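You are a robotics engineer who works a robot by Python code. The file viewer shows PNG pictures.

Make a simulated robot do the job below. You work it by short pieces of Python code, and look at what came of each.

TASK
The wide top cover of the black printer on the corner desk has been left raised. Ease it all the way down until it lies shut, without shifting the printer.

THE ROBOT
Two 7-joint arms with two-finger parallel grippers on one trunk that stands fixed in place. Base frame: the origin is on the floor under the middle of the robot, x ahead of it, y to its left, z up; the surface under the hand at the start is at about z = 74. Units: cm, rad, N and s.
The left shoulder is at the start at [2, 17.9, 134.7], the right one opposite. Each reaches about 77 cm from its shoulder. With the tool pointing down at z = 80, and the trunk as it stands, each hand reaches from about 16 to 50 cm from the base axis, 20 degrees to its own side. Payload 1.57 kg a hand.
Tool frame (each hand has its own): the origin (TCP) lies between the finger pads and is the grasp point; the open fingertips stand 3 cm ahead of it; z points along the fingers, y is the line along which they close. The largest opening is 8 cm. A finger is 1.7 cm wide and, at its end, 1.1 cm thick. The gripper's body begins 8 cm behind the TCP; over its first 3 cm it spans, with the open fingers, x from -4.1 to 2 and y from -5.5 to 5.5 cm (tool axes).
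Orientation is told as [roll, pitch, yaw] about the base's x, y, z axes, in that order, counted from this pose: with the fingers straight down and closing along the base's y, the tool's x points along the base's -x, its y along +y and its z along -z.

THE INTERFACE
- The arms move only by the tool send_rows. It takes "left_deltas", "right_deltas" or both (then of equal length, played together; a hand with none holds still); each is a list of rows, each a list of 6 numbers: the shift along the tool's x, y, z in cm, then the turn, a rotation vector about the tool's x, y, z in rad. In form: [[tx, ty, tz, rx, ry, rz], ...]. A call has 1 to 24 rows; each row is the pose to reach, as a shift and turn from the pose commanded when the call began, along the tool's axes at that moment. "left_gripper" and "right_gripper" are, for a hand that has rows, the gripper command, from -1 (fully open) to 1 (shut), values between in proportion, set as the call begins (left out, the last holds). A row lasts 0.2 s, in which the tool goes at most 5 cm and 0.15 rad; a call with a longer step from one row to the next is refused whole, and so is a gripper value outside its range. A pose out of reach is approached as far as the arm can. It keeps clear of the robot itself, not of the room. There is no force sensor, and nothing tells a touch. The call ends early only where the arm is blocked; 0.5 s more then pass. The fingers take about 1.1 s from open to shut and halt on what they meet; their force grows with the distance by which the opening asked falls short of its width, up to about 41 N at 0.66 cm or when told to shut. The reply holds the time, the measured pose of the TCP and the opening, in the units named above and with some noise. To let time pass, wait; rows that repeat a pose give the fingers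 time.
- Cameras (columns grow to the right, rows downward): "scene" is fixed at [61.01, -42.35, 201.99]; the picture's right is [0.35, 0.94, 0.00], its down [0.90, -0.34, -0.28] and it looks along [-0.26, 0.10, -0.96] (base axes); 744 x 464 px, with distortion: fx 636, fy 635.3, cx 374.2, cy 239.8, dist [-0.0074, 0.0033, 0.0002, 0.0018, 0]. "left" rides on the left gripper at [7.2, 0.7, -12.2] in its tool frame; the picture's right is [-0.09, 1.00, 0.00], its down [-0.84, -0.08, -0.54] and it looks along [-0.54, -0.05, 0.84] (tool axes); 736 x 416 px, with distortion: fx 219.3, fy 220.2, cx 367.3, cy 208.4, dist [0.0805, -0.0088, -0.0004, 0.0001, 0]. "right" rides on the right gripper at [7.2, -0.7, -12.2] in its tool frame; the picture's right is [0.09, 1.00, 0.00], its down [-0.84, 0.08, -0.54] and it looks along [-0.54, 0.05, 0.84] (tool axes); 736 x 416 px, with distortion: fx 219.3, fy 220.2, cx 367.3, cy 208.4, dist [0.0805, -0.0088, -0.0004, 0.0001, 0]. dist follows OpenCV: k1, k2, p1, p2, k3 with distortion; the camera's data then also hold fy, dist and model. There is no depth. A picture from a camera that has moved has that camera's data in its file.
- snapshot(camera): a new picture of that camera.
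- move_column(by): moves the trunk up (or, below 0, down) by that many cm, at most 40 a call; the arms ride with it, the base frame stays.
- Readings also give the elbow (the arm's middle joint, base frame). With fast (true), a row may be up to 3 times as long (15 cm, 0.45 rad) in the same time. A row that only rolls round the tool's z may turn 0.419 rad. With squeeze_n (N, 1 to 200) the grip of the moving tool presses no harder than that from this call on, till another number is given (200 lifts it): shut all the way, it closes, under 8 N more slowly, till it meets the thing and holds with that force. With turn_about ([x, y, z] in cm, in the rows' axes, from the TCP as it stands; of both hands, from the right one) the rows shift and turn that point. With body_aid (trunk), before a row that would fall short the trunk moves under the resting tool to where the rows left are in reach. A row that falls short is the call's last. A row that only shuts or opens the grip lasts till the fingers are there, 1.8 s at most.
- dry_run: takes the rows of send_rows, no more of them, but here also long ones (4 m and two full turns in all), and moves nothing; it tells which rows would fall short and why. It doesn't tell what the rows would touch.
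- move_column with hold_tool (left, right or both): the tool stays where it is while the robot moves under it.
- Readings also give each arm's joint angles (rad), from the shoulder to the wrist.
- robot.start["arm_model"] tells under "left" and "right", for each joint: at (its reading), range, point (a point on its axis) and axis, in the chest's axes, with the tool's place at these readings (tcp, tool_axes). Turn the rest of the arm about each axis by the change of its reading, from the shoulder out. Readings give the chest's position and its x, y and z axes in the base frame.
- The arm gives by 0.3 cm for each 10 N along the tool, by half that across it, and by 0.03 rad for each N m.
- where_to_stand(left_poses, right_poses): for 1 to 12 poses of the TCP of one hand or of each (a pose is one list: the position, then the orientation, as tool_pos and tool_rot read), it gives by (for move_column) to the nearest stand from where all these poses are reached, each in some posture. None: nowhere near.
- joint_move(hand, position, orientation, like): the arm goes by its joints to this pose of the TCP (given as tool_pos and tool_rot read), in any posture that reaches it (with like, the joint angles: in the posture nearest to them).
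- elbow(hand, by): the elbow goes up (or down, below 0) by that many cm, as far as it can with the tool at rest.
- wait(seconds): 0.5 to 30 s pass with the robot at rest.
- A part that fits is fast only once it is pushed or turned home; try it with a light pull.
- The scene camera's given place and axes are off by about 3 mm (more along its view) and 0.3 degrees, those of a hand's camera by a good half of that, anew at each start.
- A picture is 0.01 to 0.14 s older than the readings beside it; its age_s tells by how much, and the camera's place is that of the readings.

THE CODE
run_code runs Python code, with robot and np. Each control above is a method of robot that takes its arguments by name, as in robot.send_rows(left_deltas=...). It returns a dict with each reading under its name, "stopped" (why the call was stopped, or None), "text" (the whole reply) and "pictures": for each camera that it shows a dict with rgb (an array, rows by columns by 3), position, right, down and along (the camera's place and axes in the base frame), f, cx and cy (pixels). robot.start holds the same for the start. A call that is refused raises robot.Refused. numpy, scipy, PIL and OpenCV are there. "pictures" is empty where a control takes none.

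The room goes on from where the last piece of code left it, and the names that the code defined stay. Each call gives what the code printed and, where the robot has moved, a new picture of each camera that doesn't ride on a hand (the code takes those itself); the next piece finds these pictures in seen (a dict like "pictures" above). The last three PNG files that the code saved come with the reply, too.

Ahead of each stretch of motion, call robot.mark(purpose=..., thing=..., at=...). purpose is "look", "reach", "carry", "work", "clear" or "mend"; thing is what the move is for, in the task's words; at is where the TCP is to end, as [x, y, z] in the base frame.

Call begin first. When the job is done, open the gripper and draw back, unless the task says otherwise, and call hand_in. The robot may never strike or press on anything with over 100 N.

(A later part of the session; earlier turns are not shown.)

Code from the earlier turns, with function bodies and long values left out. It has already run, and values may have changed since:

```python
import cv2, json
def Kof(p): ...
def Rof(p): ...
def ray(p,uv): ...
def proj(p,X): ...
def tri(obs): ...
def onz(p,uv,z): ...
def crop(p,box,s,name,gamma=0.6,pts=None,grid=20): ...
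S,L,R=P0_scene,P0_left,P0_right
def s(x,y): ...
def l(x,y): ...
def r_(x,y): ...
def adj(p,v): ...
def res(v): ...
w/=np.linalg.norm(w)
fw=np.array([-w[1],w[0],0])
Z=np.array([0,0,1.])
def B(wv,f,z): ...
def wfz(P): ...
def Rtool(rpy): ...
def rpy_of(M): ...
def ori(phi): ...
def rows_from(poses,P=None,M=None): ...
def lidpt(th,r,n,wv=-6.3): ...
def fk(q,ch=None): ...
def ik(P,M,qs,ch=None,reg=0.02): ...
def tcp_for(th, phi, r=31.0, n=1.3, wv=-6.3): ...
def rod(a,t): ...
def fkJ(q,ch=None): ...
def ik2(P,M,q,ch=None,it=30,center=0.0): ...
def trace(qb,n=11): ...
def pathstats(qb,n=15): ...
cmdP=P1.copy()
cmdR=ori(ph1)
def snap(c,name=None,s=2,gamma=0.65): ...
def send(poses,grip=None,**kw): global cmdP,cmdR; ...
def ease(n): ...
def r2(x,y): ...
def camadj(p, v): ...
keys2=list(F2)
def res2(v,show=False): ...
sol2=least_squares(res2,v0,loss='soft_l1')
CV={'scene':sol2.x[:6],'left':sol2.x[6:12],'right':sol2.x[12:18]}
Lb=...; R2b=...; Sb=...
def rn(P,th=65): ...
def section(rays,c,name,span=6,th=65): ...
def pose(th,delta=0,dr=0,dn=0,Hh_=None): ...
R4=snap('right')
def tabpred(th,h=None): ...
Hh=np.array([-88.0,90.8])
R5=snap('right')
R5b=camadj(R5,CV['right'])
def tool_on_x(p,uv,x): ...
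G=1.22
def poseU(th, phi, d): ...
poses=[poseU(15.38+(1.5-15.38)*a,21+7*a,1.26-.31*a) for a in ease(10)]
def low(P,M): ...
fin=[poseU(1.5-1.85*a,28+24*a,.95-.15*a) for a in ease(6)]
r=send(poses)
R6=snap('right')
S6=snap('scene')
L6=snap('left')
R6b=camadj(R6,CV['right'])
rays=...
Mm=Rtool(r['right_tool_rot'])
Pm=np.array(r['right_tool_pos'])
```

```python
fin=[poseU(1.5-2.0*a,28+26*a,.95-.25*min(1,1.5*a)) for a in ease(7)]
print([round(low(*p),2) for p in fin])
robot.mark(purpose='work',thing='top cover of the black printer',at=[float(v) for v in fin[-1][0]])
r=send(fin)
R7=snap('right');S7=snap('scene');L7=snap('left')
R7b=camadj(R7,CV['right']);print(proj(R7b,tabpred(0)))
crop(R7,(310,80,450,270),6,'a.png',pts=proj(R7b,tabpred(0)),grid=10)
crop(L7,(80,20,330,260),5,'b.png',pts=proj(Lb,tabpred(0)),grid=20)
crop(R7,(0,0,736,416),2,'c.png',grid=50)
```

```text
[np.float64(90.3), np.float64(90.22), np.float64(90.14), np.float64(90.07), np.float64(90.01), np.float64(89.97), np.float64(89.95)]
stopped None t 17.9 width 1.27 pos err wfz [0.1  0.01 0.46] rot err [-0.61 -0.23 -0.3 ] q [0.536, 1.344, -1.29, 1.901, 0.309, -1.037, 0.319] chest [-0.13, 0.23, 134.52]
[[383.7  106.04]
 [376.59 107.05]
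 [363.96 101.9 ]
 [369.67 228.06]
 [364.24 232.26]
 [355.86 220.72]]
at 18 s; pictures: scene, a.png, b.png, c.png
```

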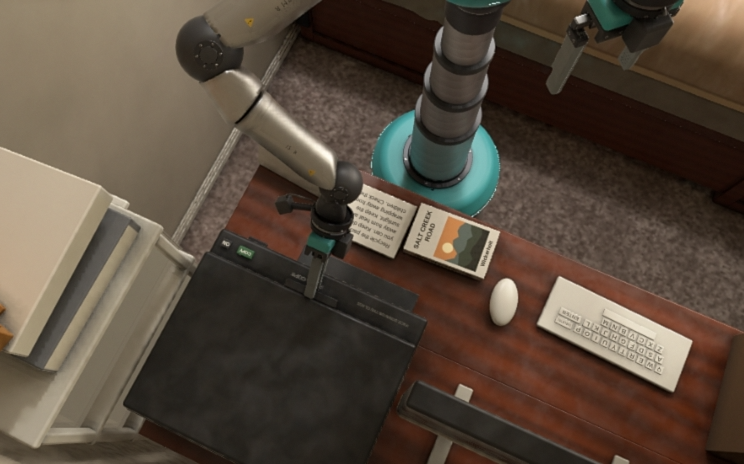

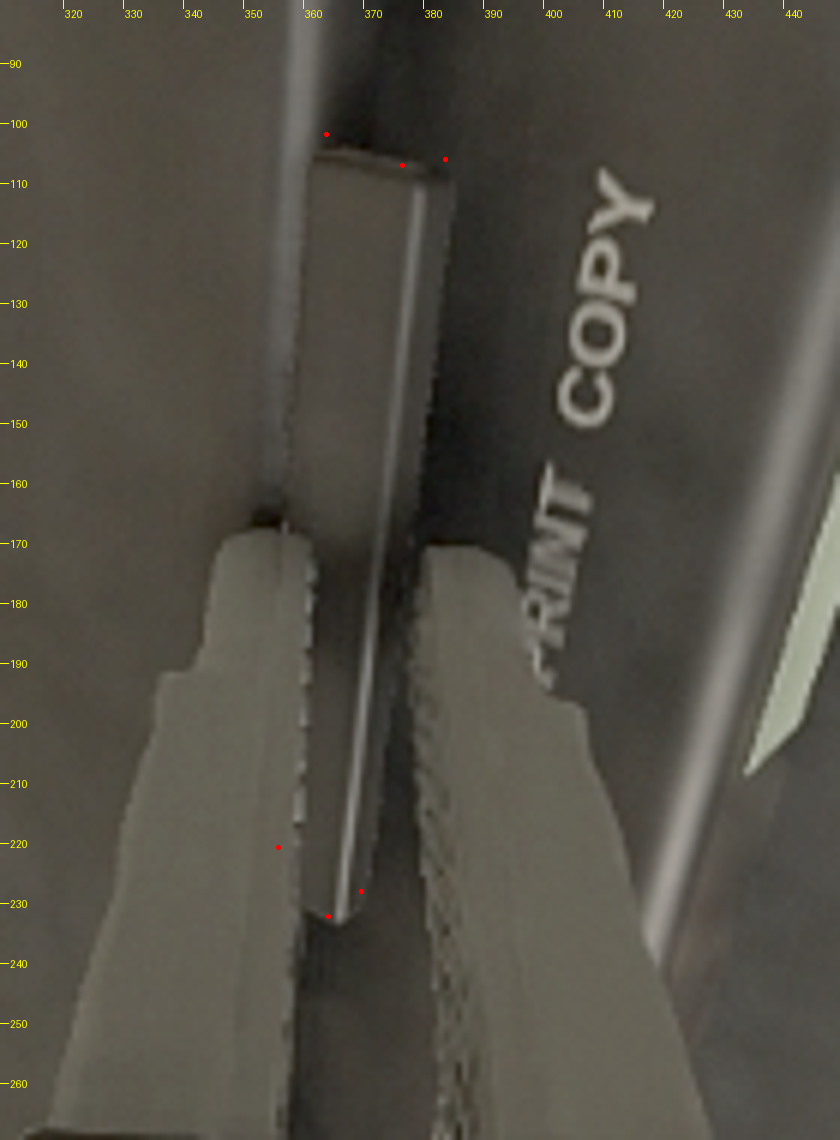

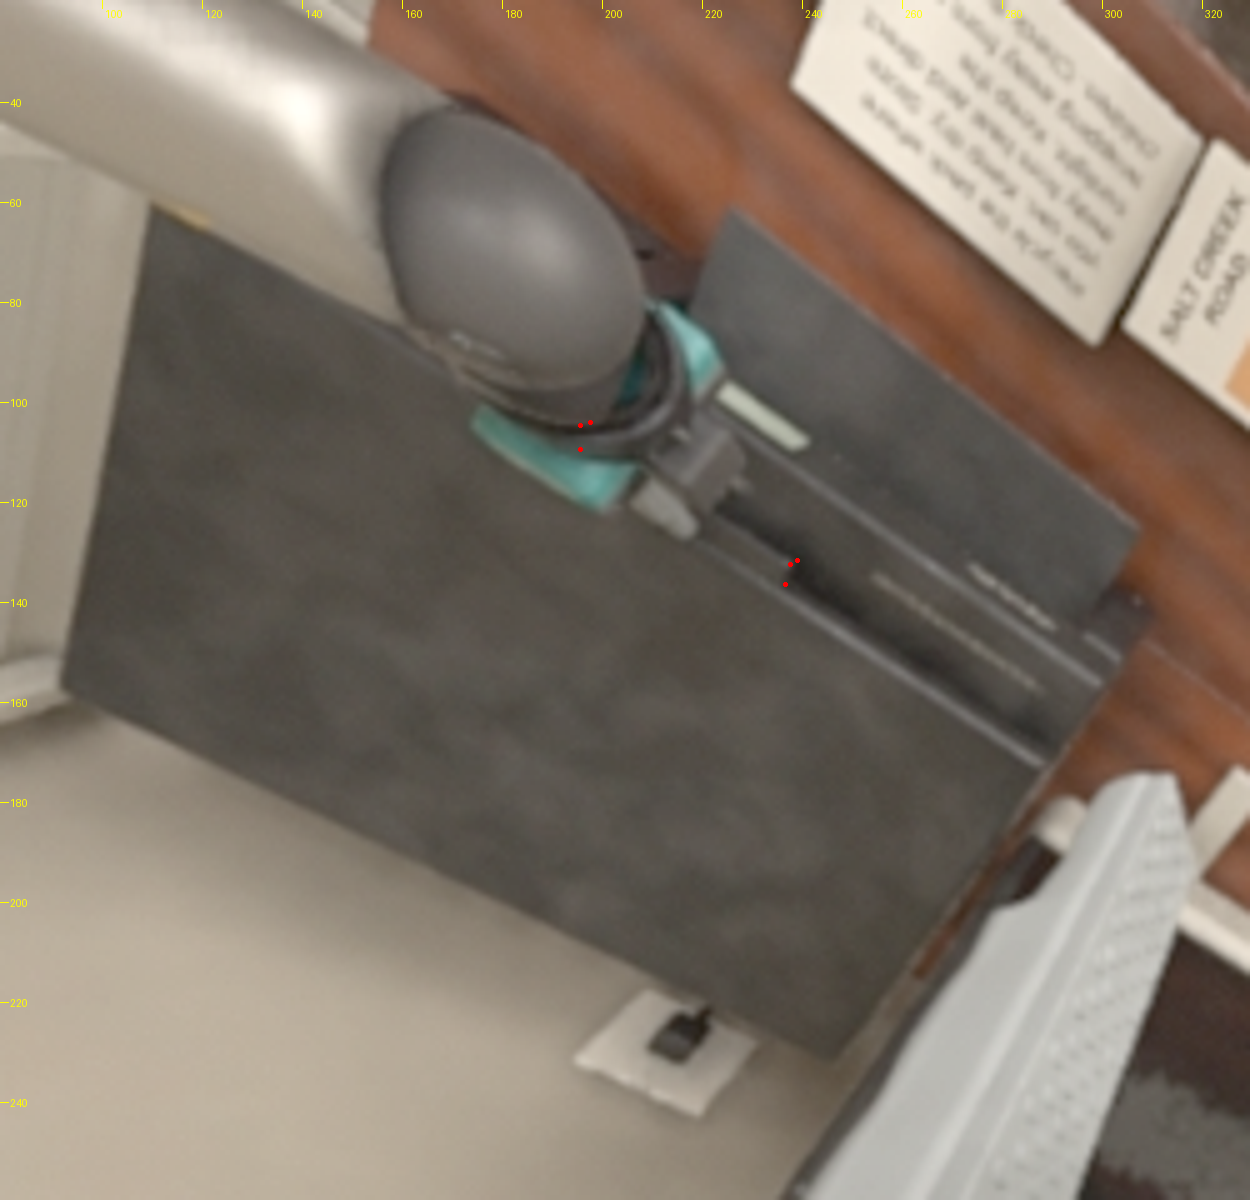

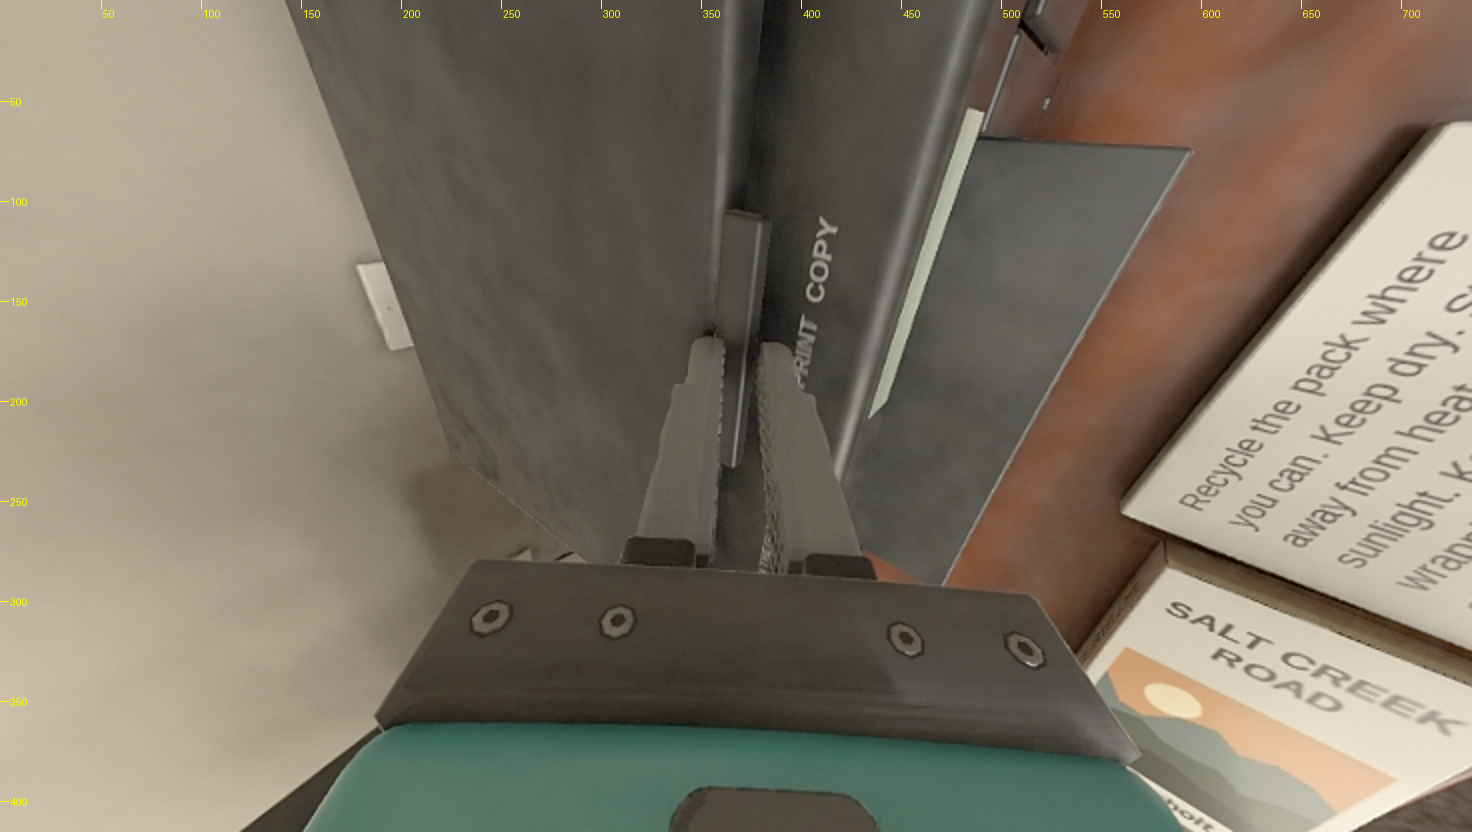

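```python
Pa=cmdP.copy();Ma=cmdR.copy();back=-Ma[:,2]
Pend=Pa+back*16+Z*3
robot.mark(purpose='clear',thing='top cover of the black printer',at=[float(v) for v in Pend])
first=[(Pa+back*s_+fw*k,Ma) for s_,k in((.8,.03),(2.2,.15),(4.2,.25))]
second=[(first[-1][0]+(Pend-first[-1][0])*a,Ma) for a in ease(7)]
print(robot.dry_run(right_deltas=rows_from(first+second))['text'])
r=send(first)
R8=snap('right')
r=send(second,grip=-1)
R9=snap('right');S9=snap('scene');L9=snap('left')
crop(R9,(0,0,736,416),2,'a.png',grid=50)
crop(L9,(80,20,330,260),5,'b.png',grid=20)
crop(S9,(80,200,450,464),4,'c.png',grid=20)
```

```text
right hand would fall short: row 9, 10 (row 9: joint 4 at its end (1 is at the shoulder); short by 0.8 cm and 0.0 rad; the last pose is in reach with the trunk moved by 5.0 cm; with body_aid the robot looks for a place from which the rows are in reach)
stopped None t 18.9 width 1.22 pos err wfz [-0.06 -0.07  0.24] rot err [-0.15 -0.23 -0.25] q [0.536, 1.426, -1.274, 2.082, 0.332, -1.136, 0.346] chest [0.02, -0.01, 134.7]
stopped None t 20.6 width 7.98 pos err wfz [-0.14 -1.02 -1.81] rot err [-0.15 -0.34 -0.25] q [0.62, 1.646, -1.155, 2.513, 0.524, -1.377, 0.349] chest [0.04, -0.03, 134.7]
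at 21 s; pictures: scene, a.png, b.png, c.png
```

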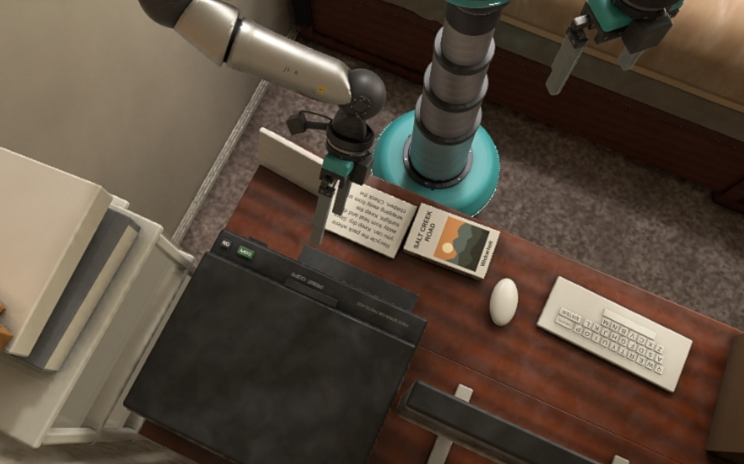

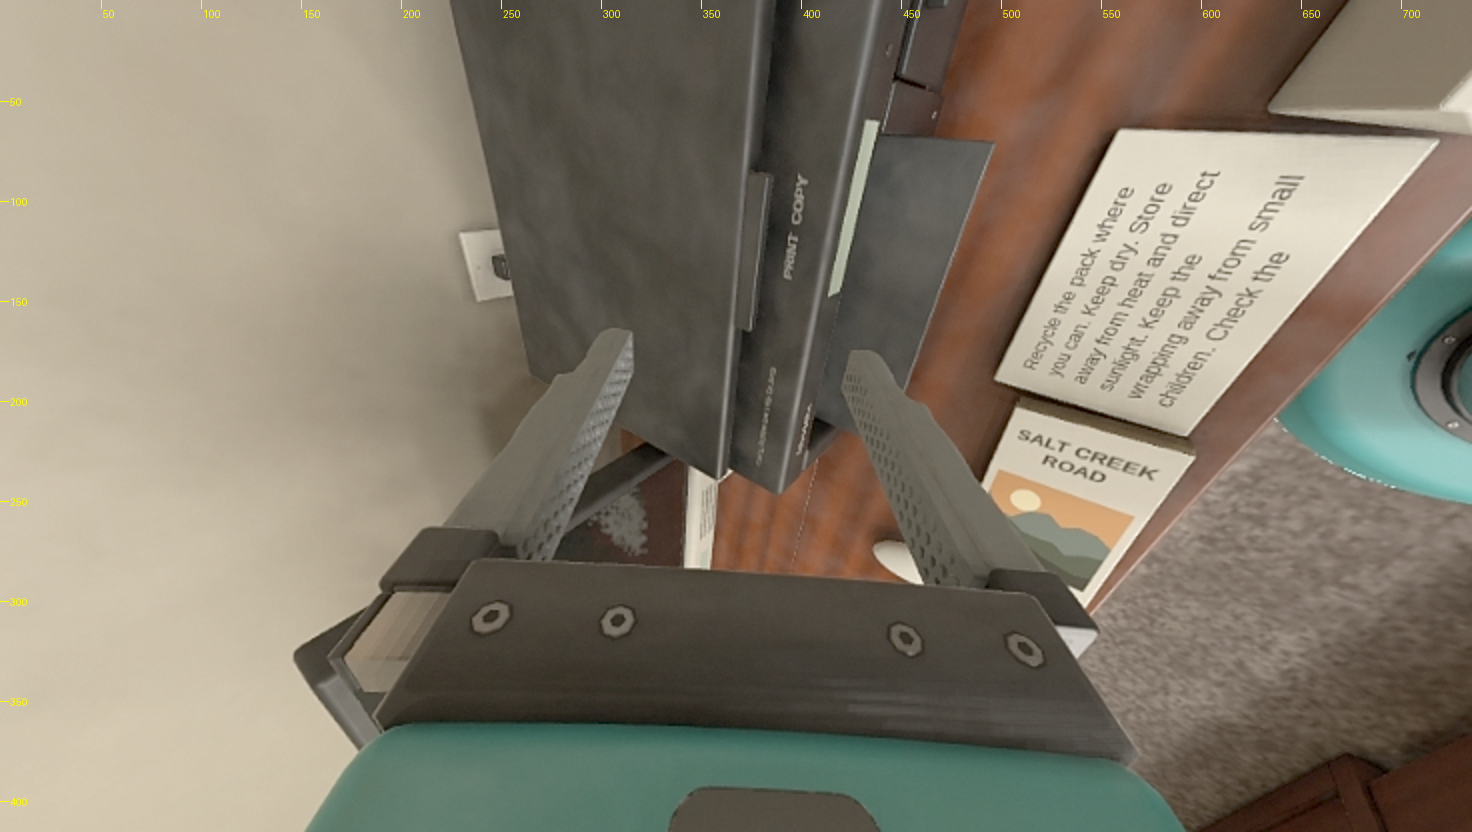

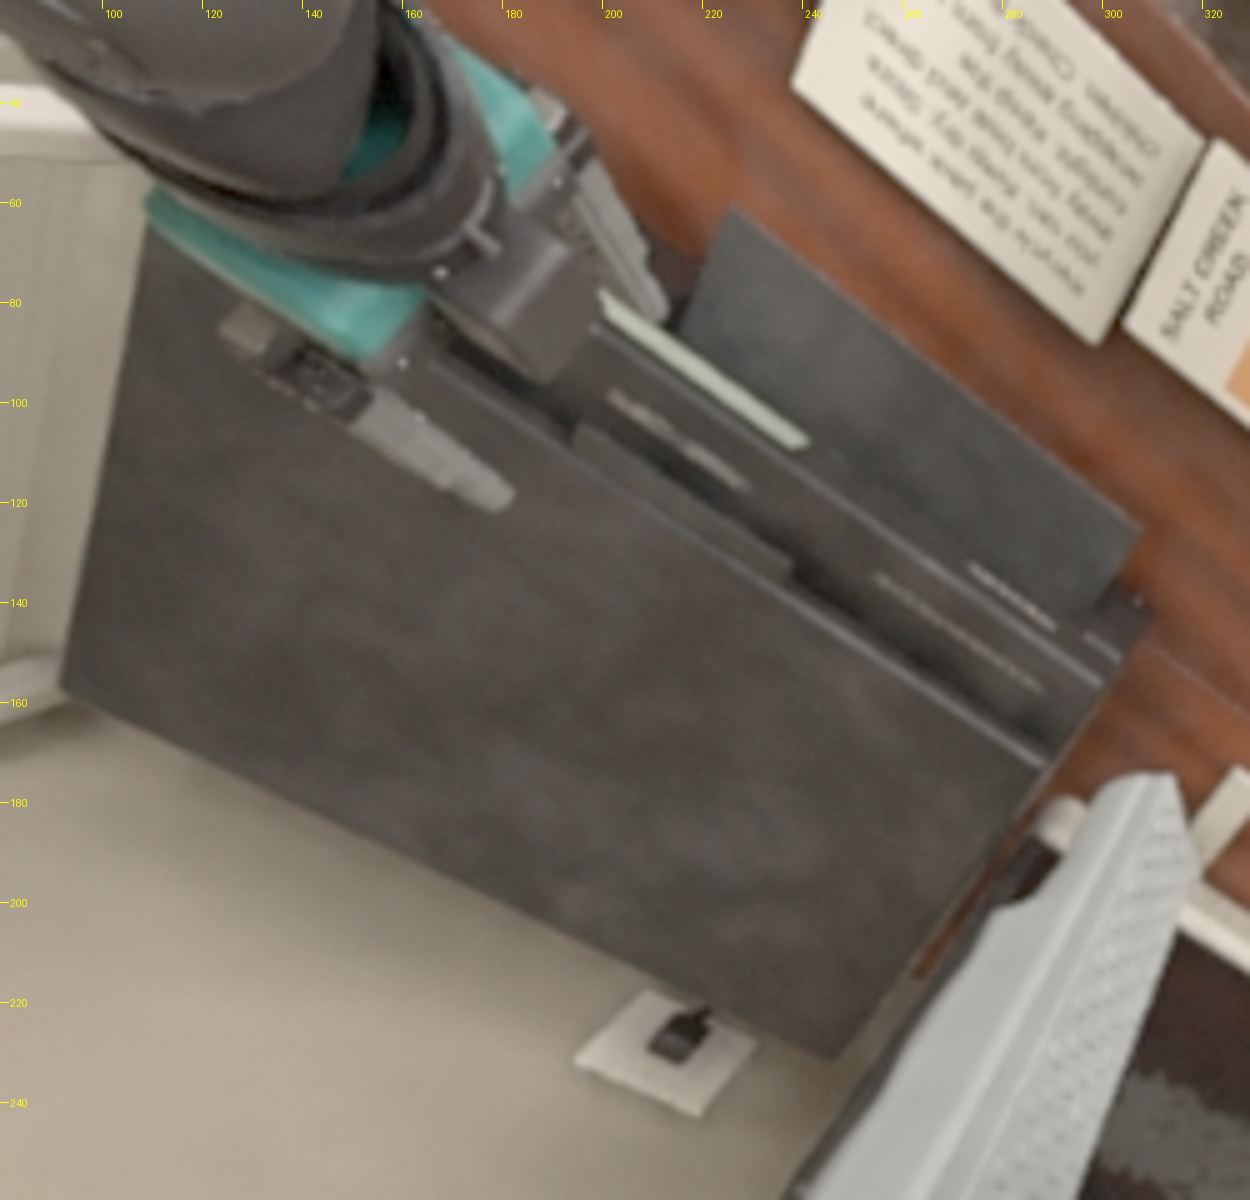

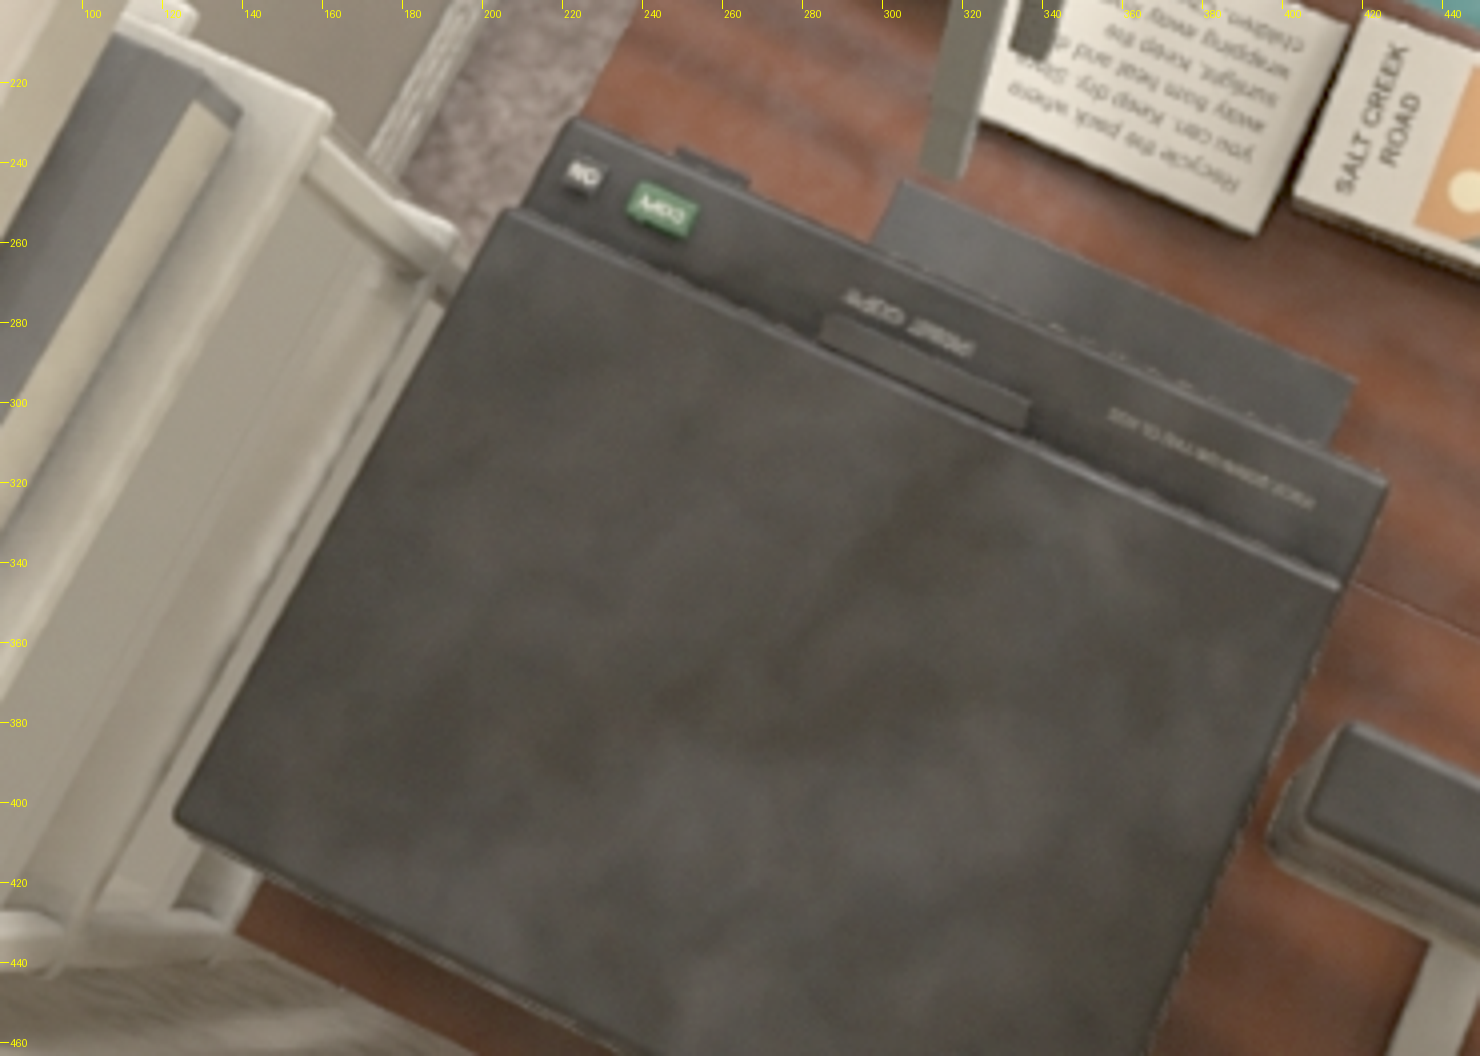

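```python
def edge_pts(p,a,b,n=40,half=4,sign=0):
    g=cv2.GaussianBlur(p['rgb'].astype(np.float32).mean(2),(0,0),0.7)
    from scipy.ndimage import map_coordinates
    a=np.array(a,float);b=np.array(b,float);t=(b-a)/np.linalg.norm(b-a);nn=np.array([-t[1],t[0]]);out=[]
    s_=np.arange(-half,half+.01,.1)
    for k in np.linspace(0,1,n):
        c=a+(b-a)*k;q=c+s_[:,None]*nn;v=map_coordinates(g,[q[:,1],q[:,0]],order=3,mode='nearest')
        out.append(q[np.argmax(np.abs(np.gradient(v)))])
    return np.array(out)
def side_fit(pb,p,a,b,wv):
    E=edge_pts(p,a,b);Q=[]
    for uv in E:
        o,d=ray(pb,uv);Q.append(wfz(o+d*(wv-o@w)/(d@w)))
    Q=np.array(Q);c=np.polyfit(Q[:,1],Q[:,2],1)
    for _ in range(3):
        e=Q[:,2]-np.polyval(c,Q[:,1]);m=np.abs(e)<max(2*np.median(np.abs(e)),.03);c=np.polyfit(Q[m,1],Q[m,2],1)
    return round(np.degrees(np.arctan(c[0])),2),np.round(np.polyval(c,[-86,-59]),2)
print('deck side edge at start, left cam',side_fit(Lb,L,(122,45),(101,150),-27.0))
for nm,p in(('1.5deg',L6),('pressed',L7),('released',L9)):print(nm,side_fit(camadj(p,CV['left']),p,(107,72),(92,150),-26.9))
for nm,p in(('1.5deg',S6),('pressed',S7),('released',S9)):print('scene',nm,side_fit(Sb,p,(198,263),(126,396),-26.9))
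print('deck side edge at start, scene',side_fit(Sb,S,(218,236),(164,335),-27.0))
def shift(a,b,box):
    x0,y0,x1,y1=box;f=lambda p:p['rgb'][y0:y1,x0:x1].astype(np.float32).mean(2)
    return np.round(cv2.phaseCorrelate(f(a),f(b),cv2.createHanningWindow((x1-x0,y1-y0),cv2.CV_32F))[0],2)
print('buttons',shift(S,S9,(216,228,260,260)),'left front',shift(S,S9,(385,290,435,335)),'calendar',shift(S,S9,(245,115,295,175)),'book',shift(S,S9,(405,200,505,280)))
crop(R9,(320,190,420,270),10,'a.png',grid=10)
```

```text
deck side edge at start, left cam (np.float64(-0.66), array([89.75, 89.44]))
1.5deg (np.float64(0.46), array([91.92, 92.14]))
pressed (np.float64(-0.63), array([91.64, 91.35]))
released (np.float64(-0.61), array([91.57, 91.28]))
scene 1.5deg (np.float64(0.32), array([91.9 , 92.05]))
scene pressed (np.float64(-0.6), array([91.87, 91.59]))
scene released (np.float64(-0.54), array([91.85, 91.59]))
deck side edge at start, scene (np.float64(-0.47), array([89.73, 89.51]))
buttons [ 0.44 -0.05] left front [0.   0.43] calendar [0.05 0.03] book [ 0.03 -0.03]
at 21 s; pictures: a.png
```

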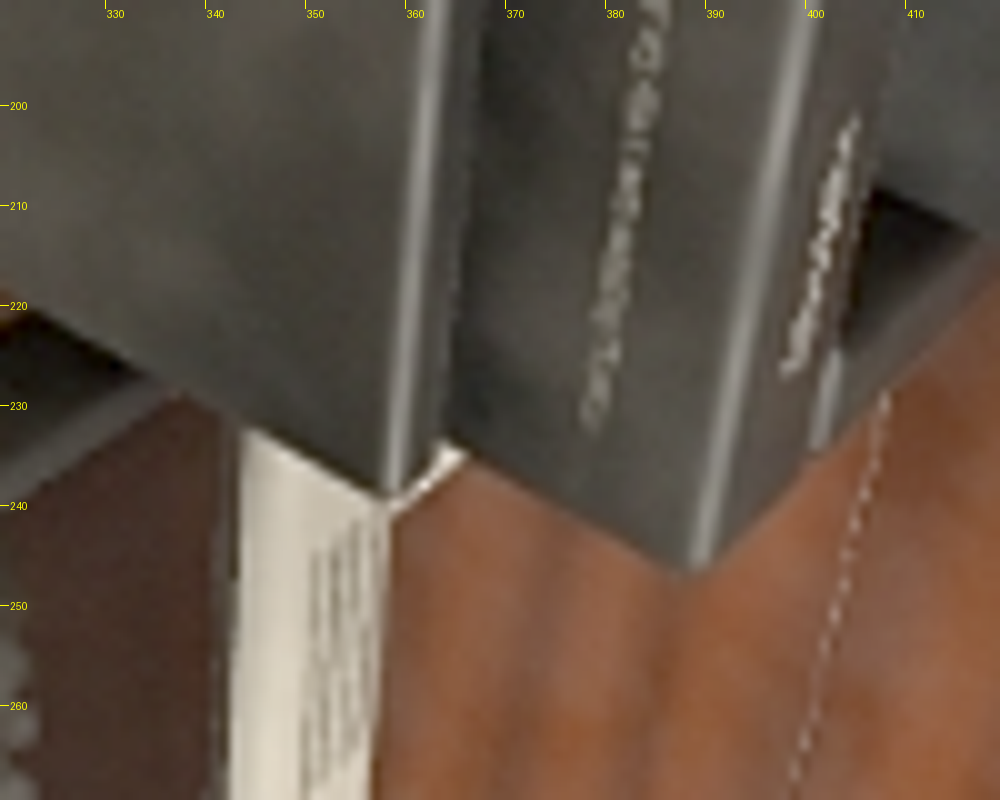

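Request:
hand_in()

```text
Handed in.
```

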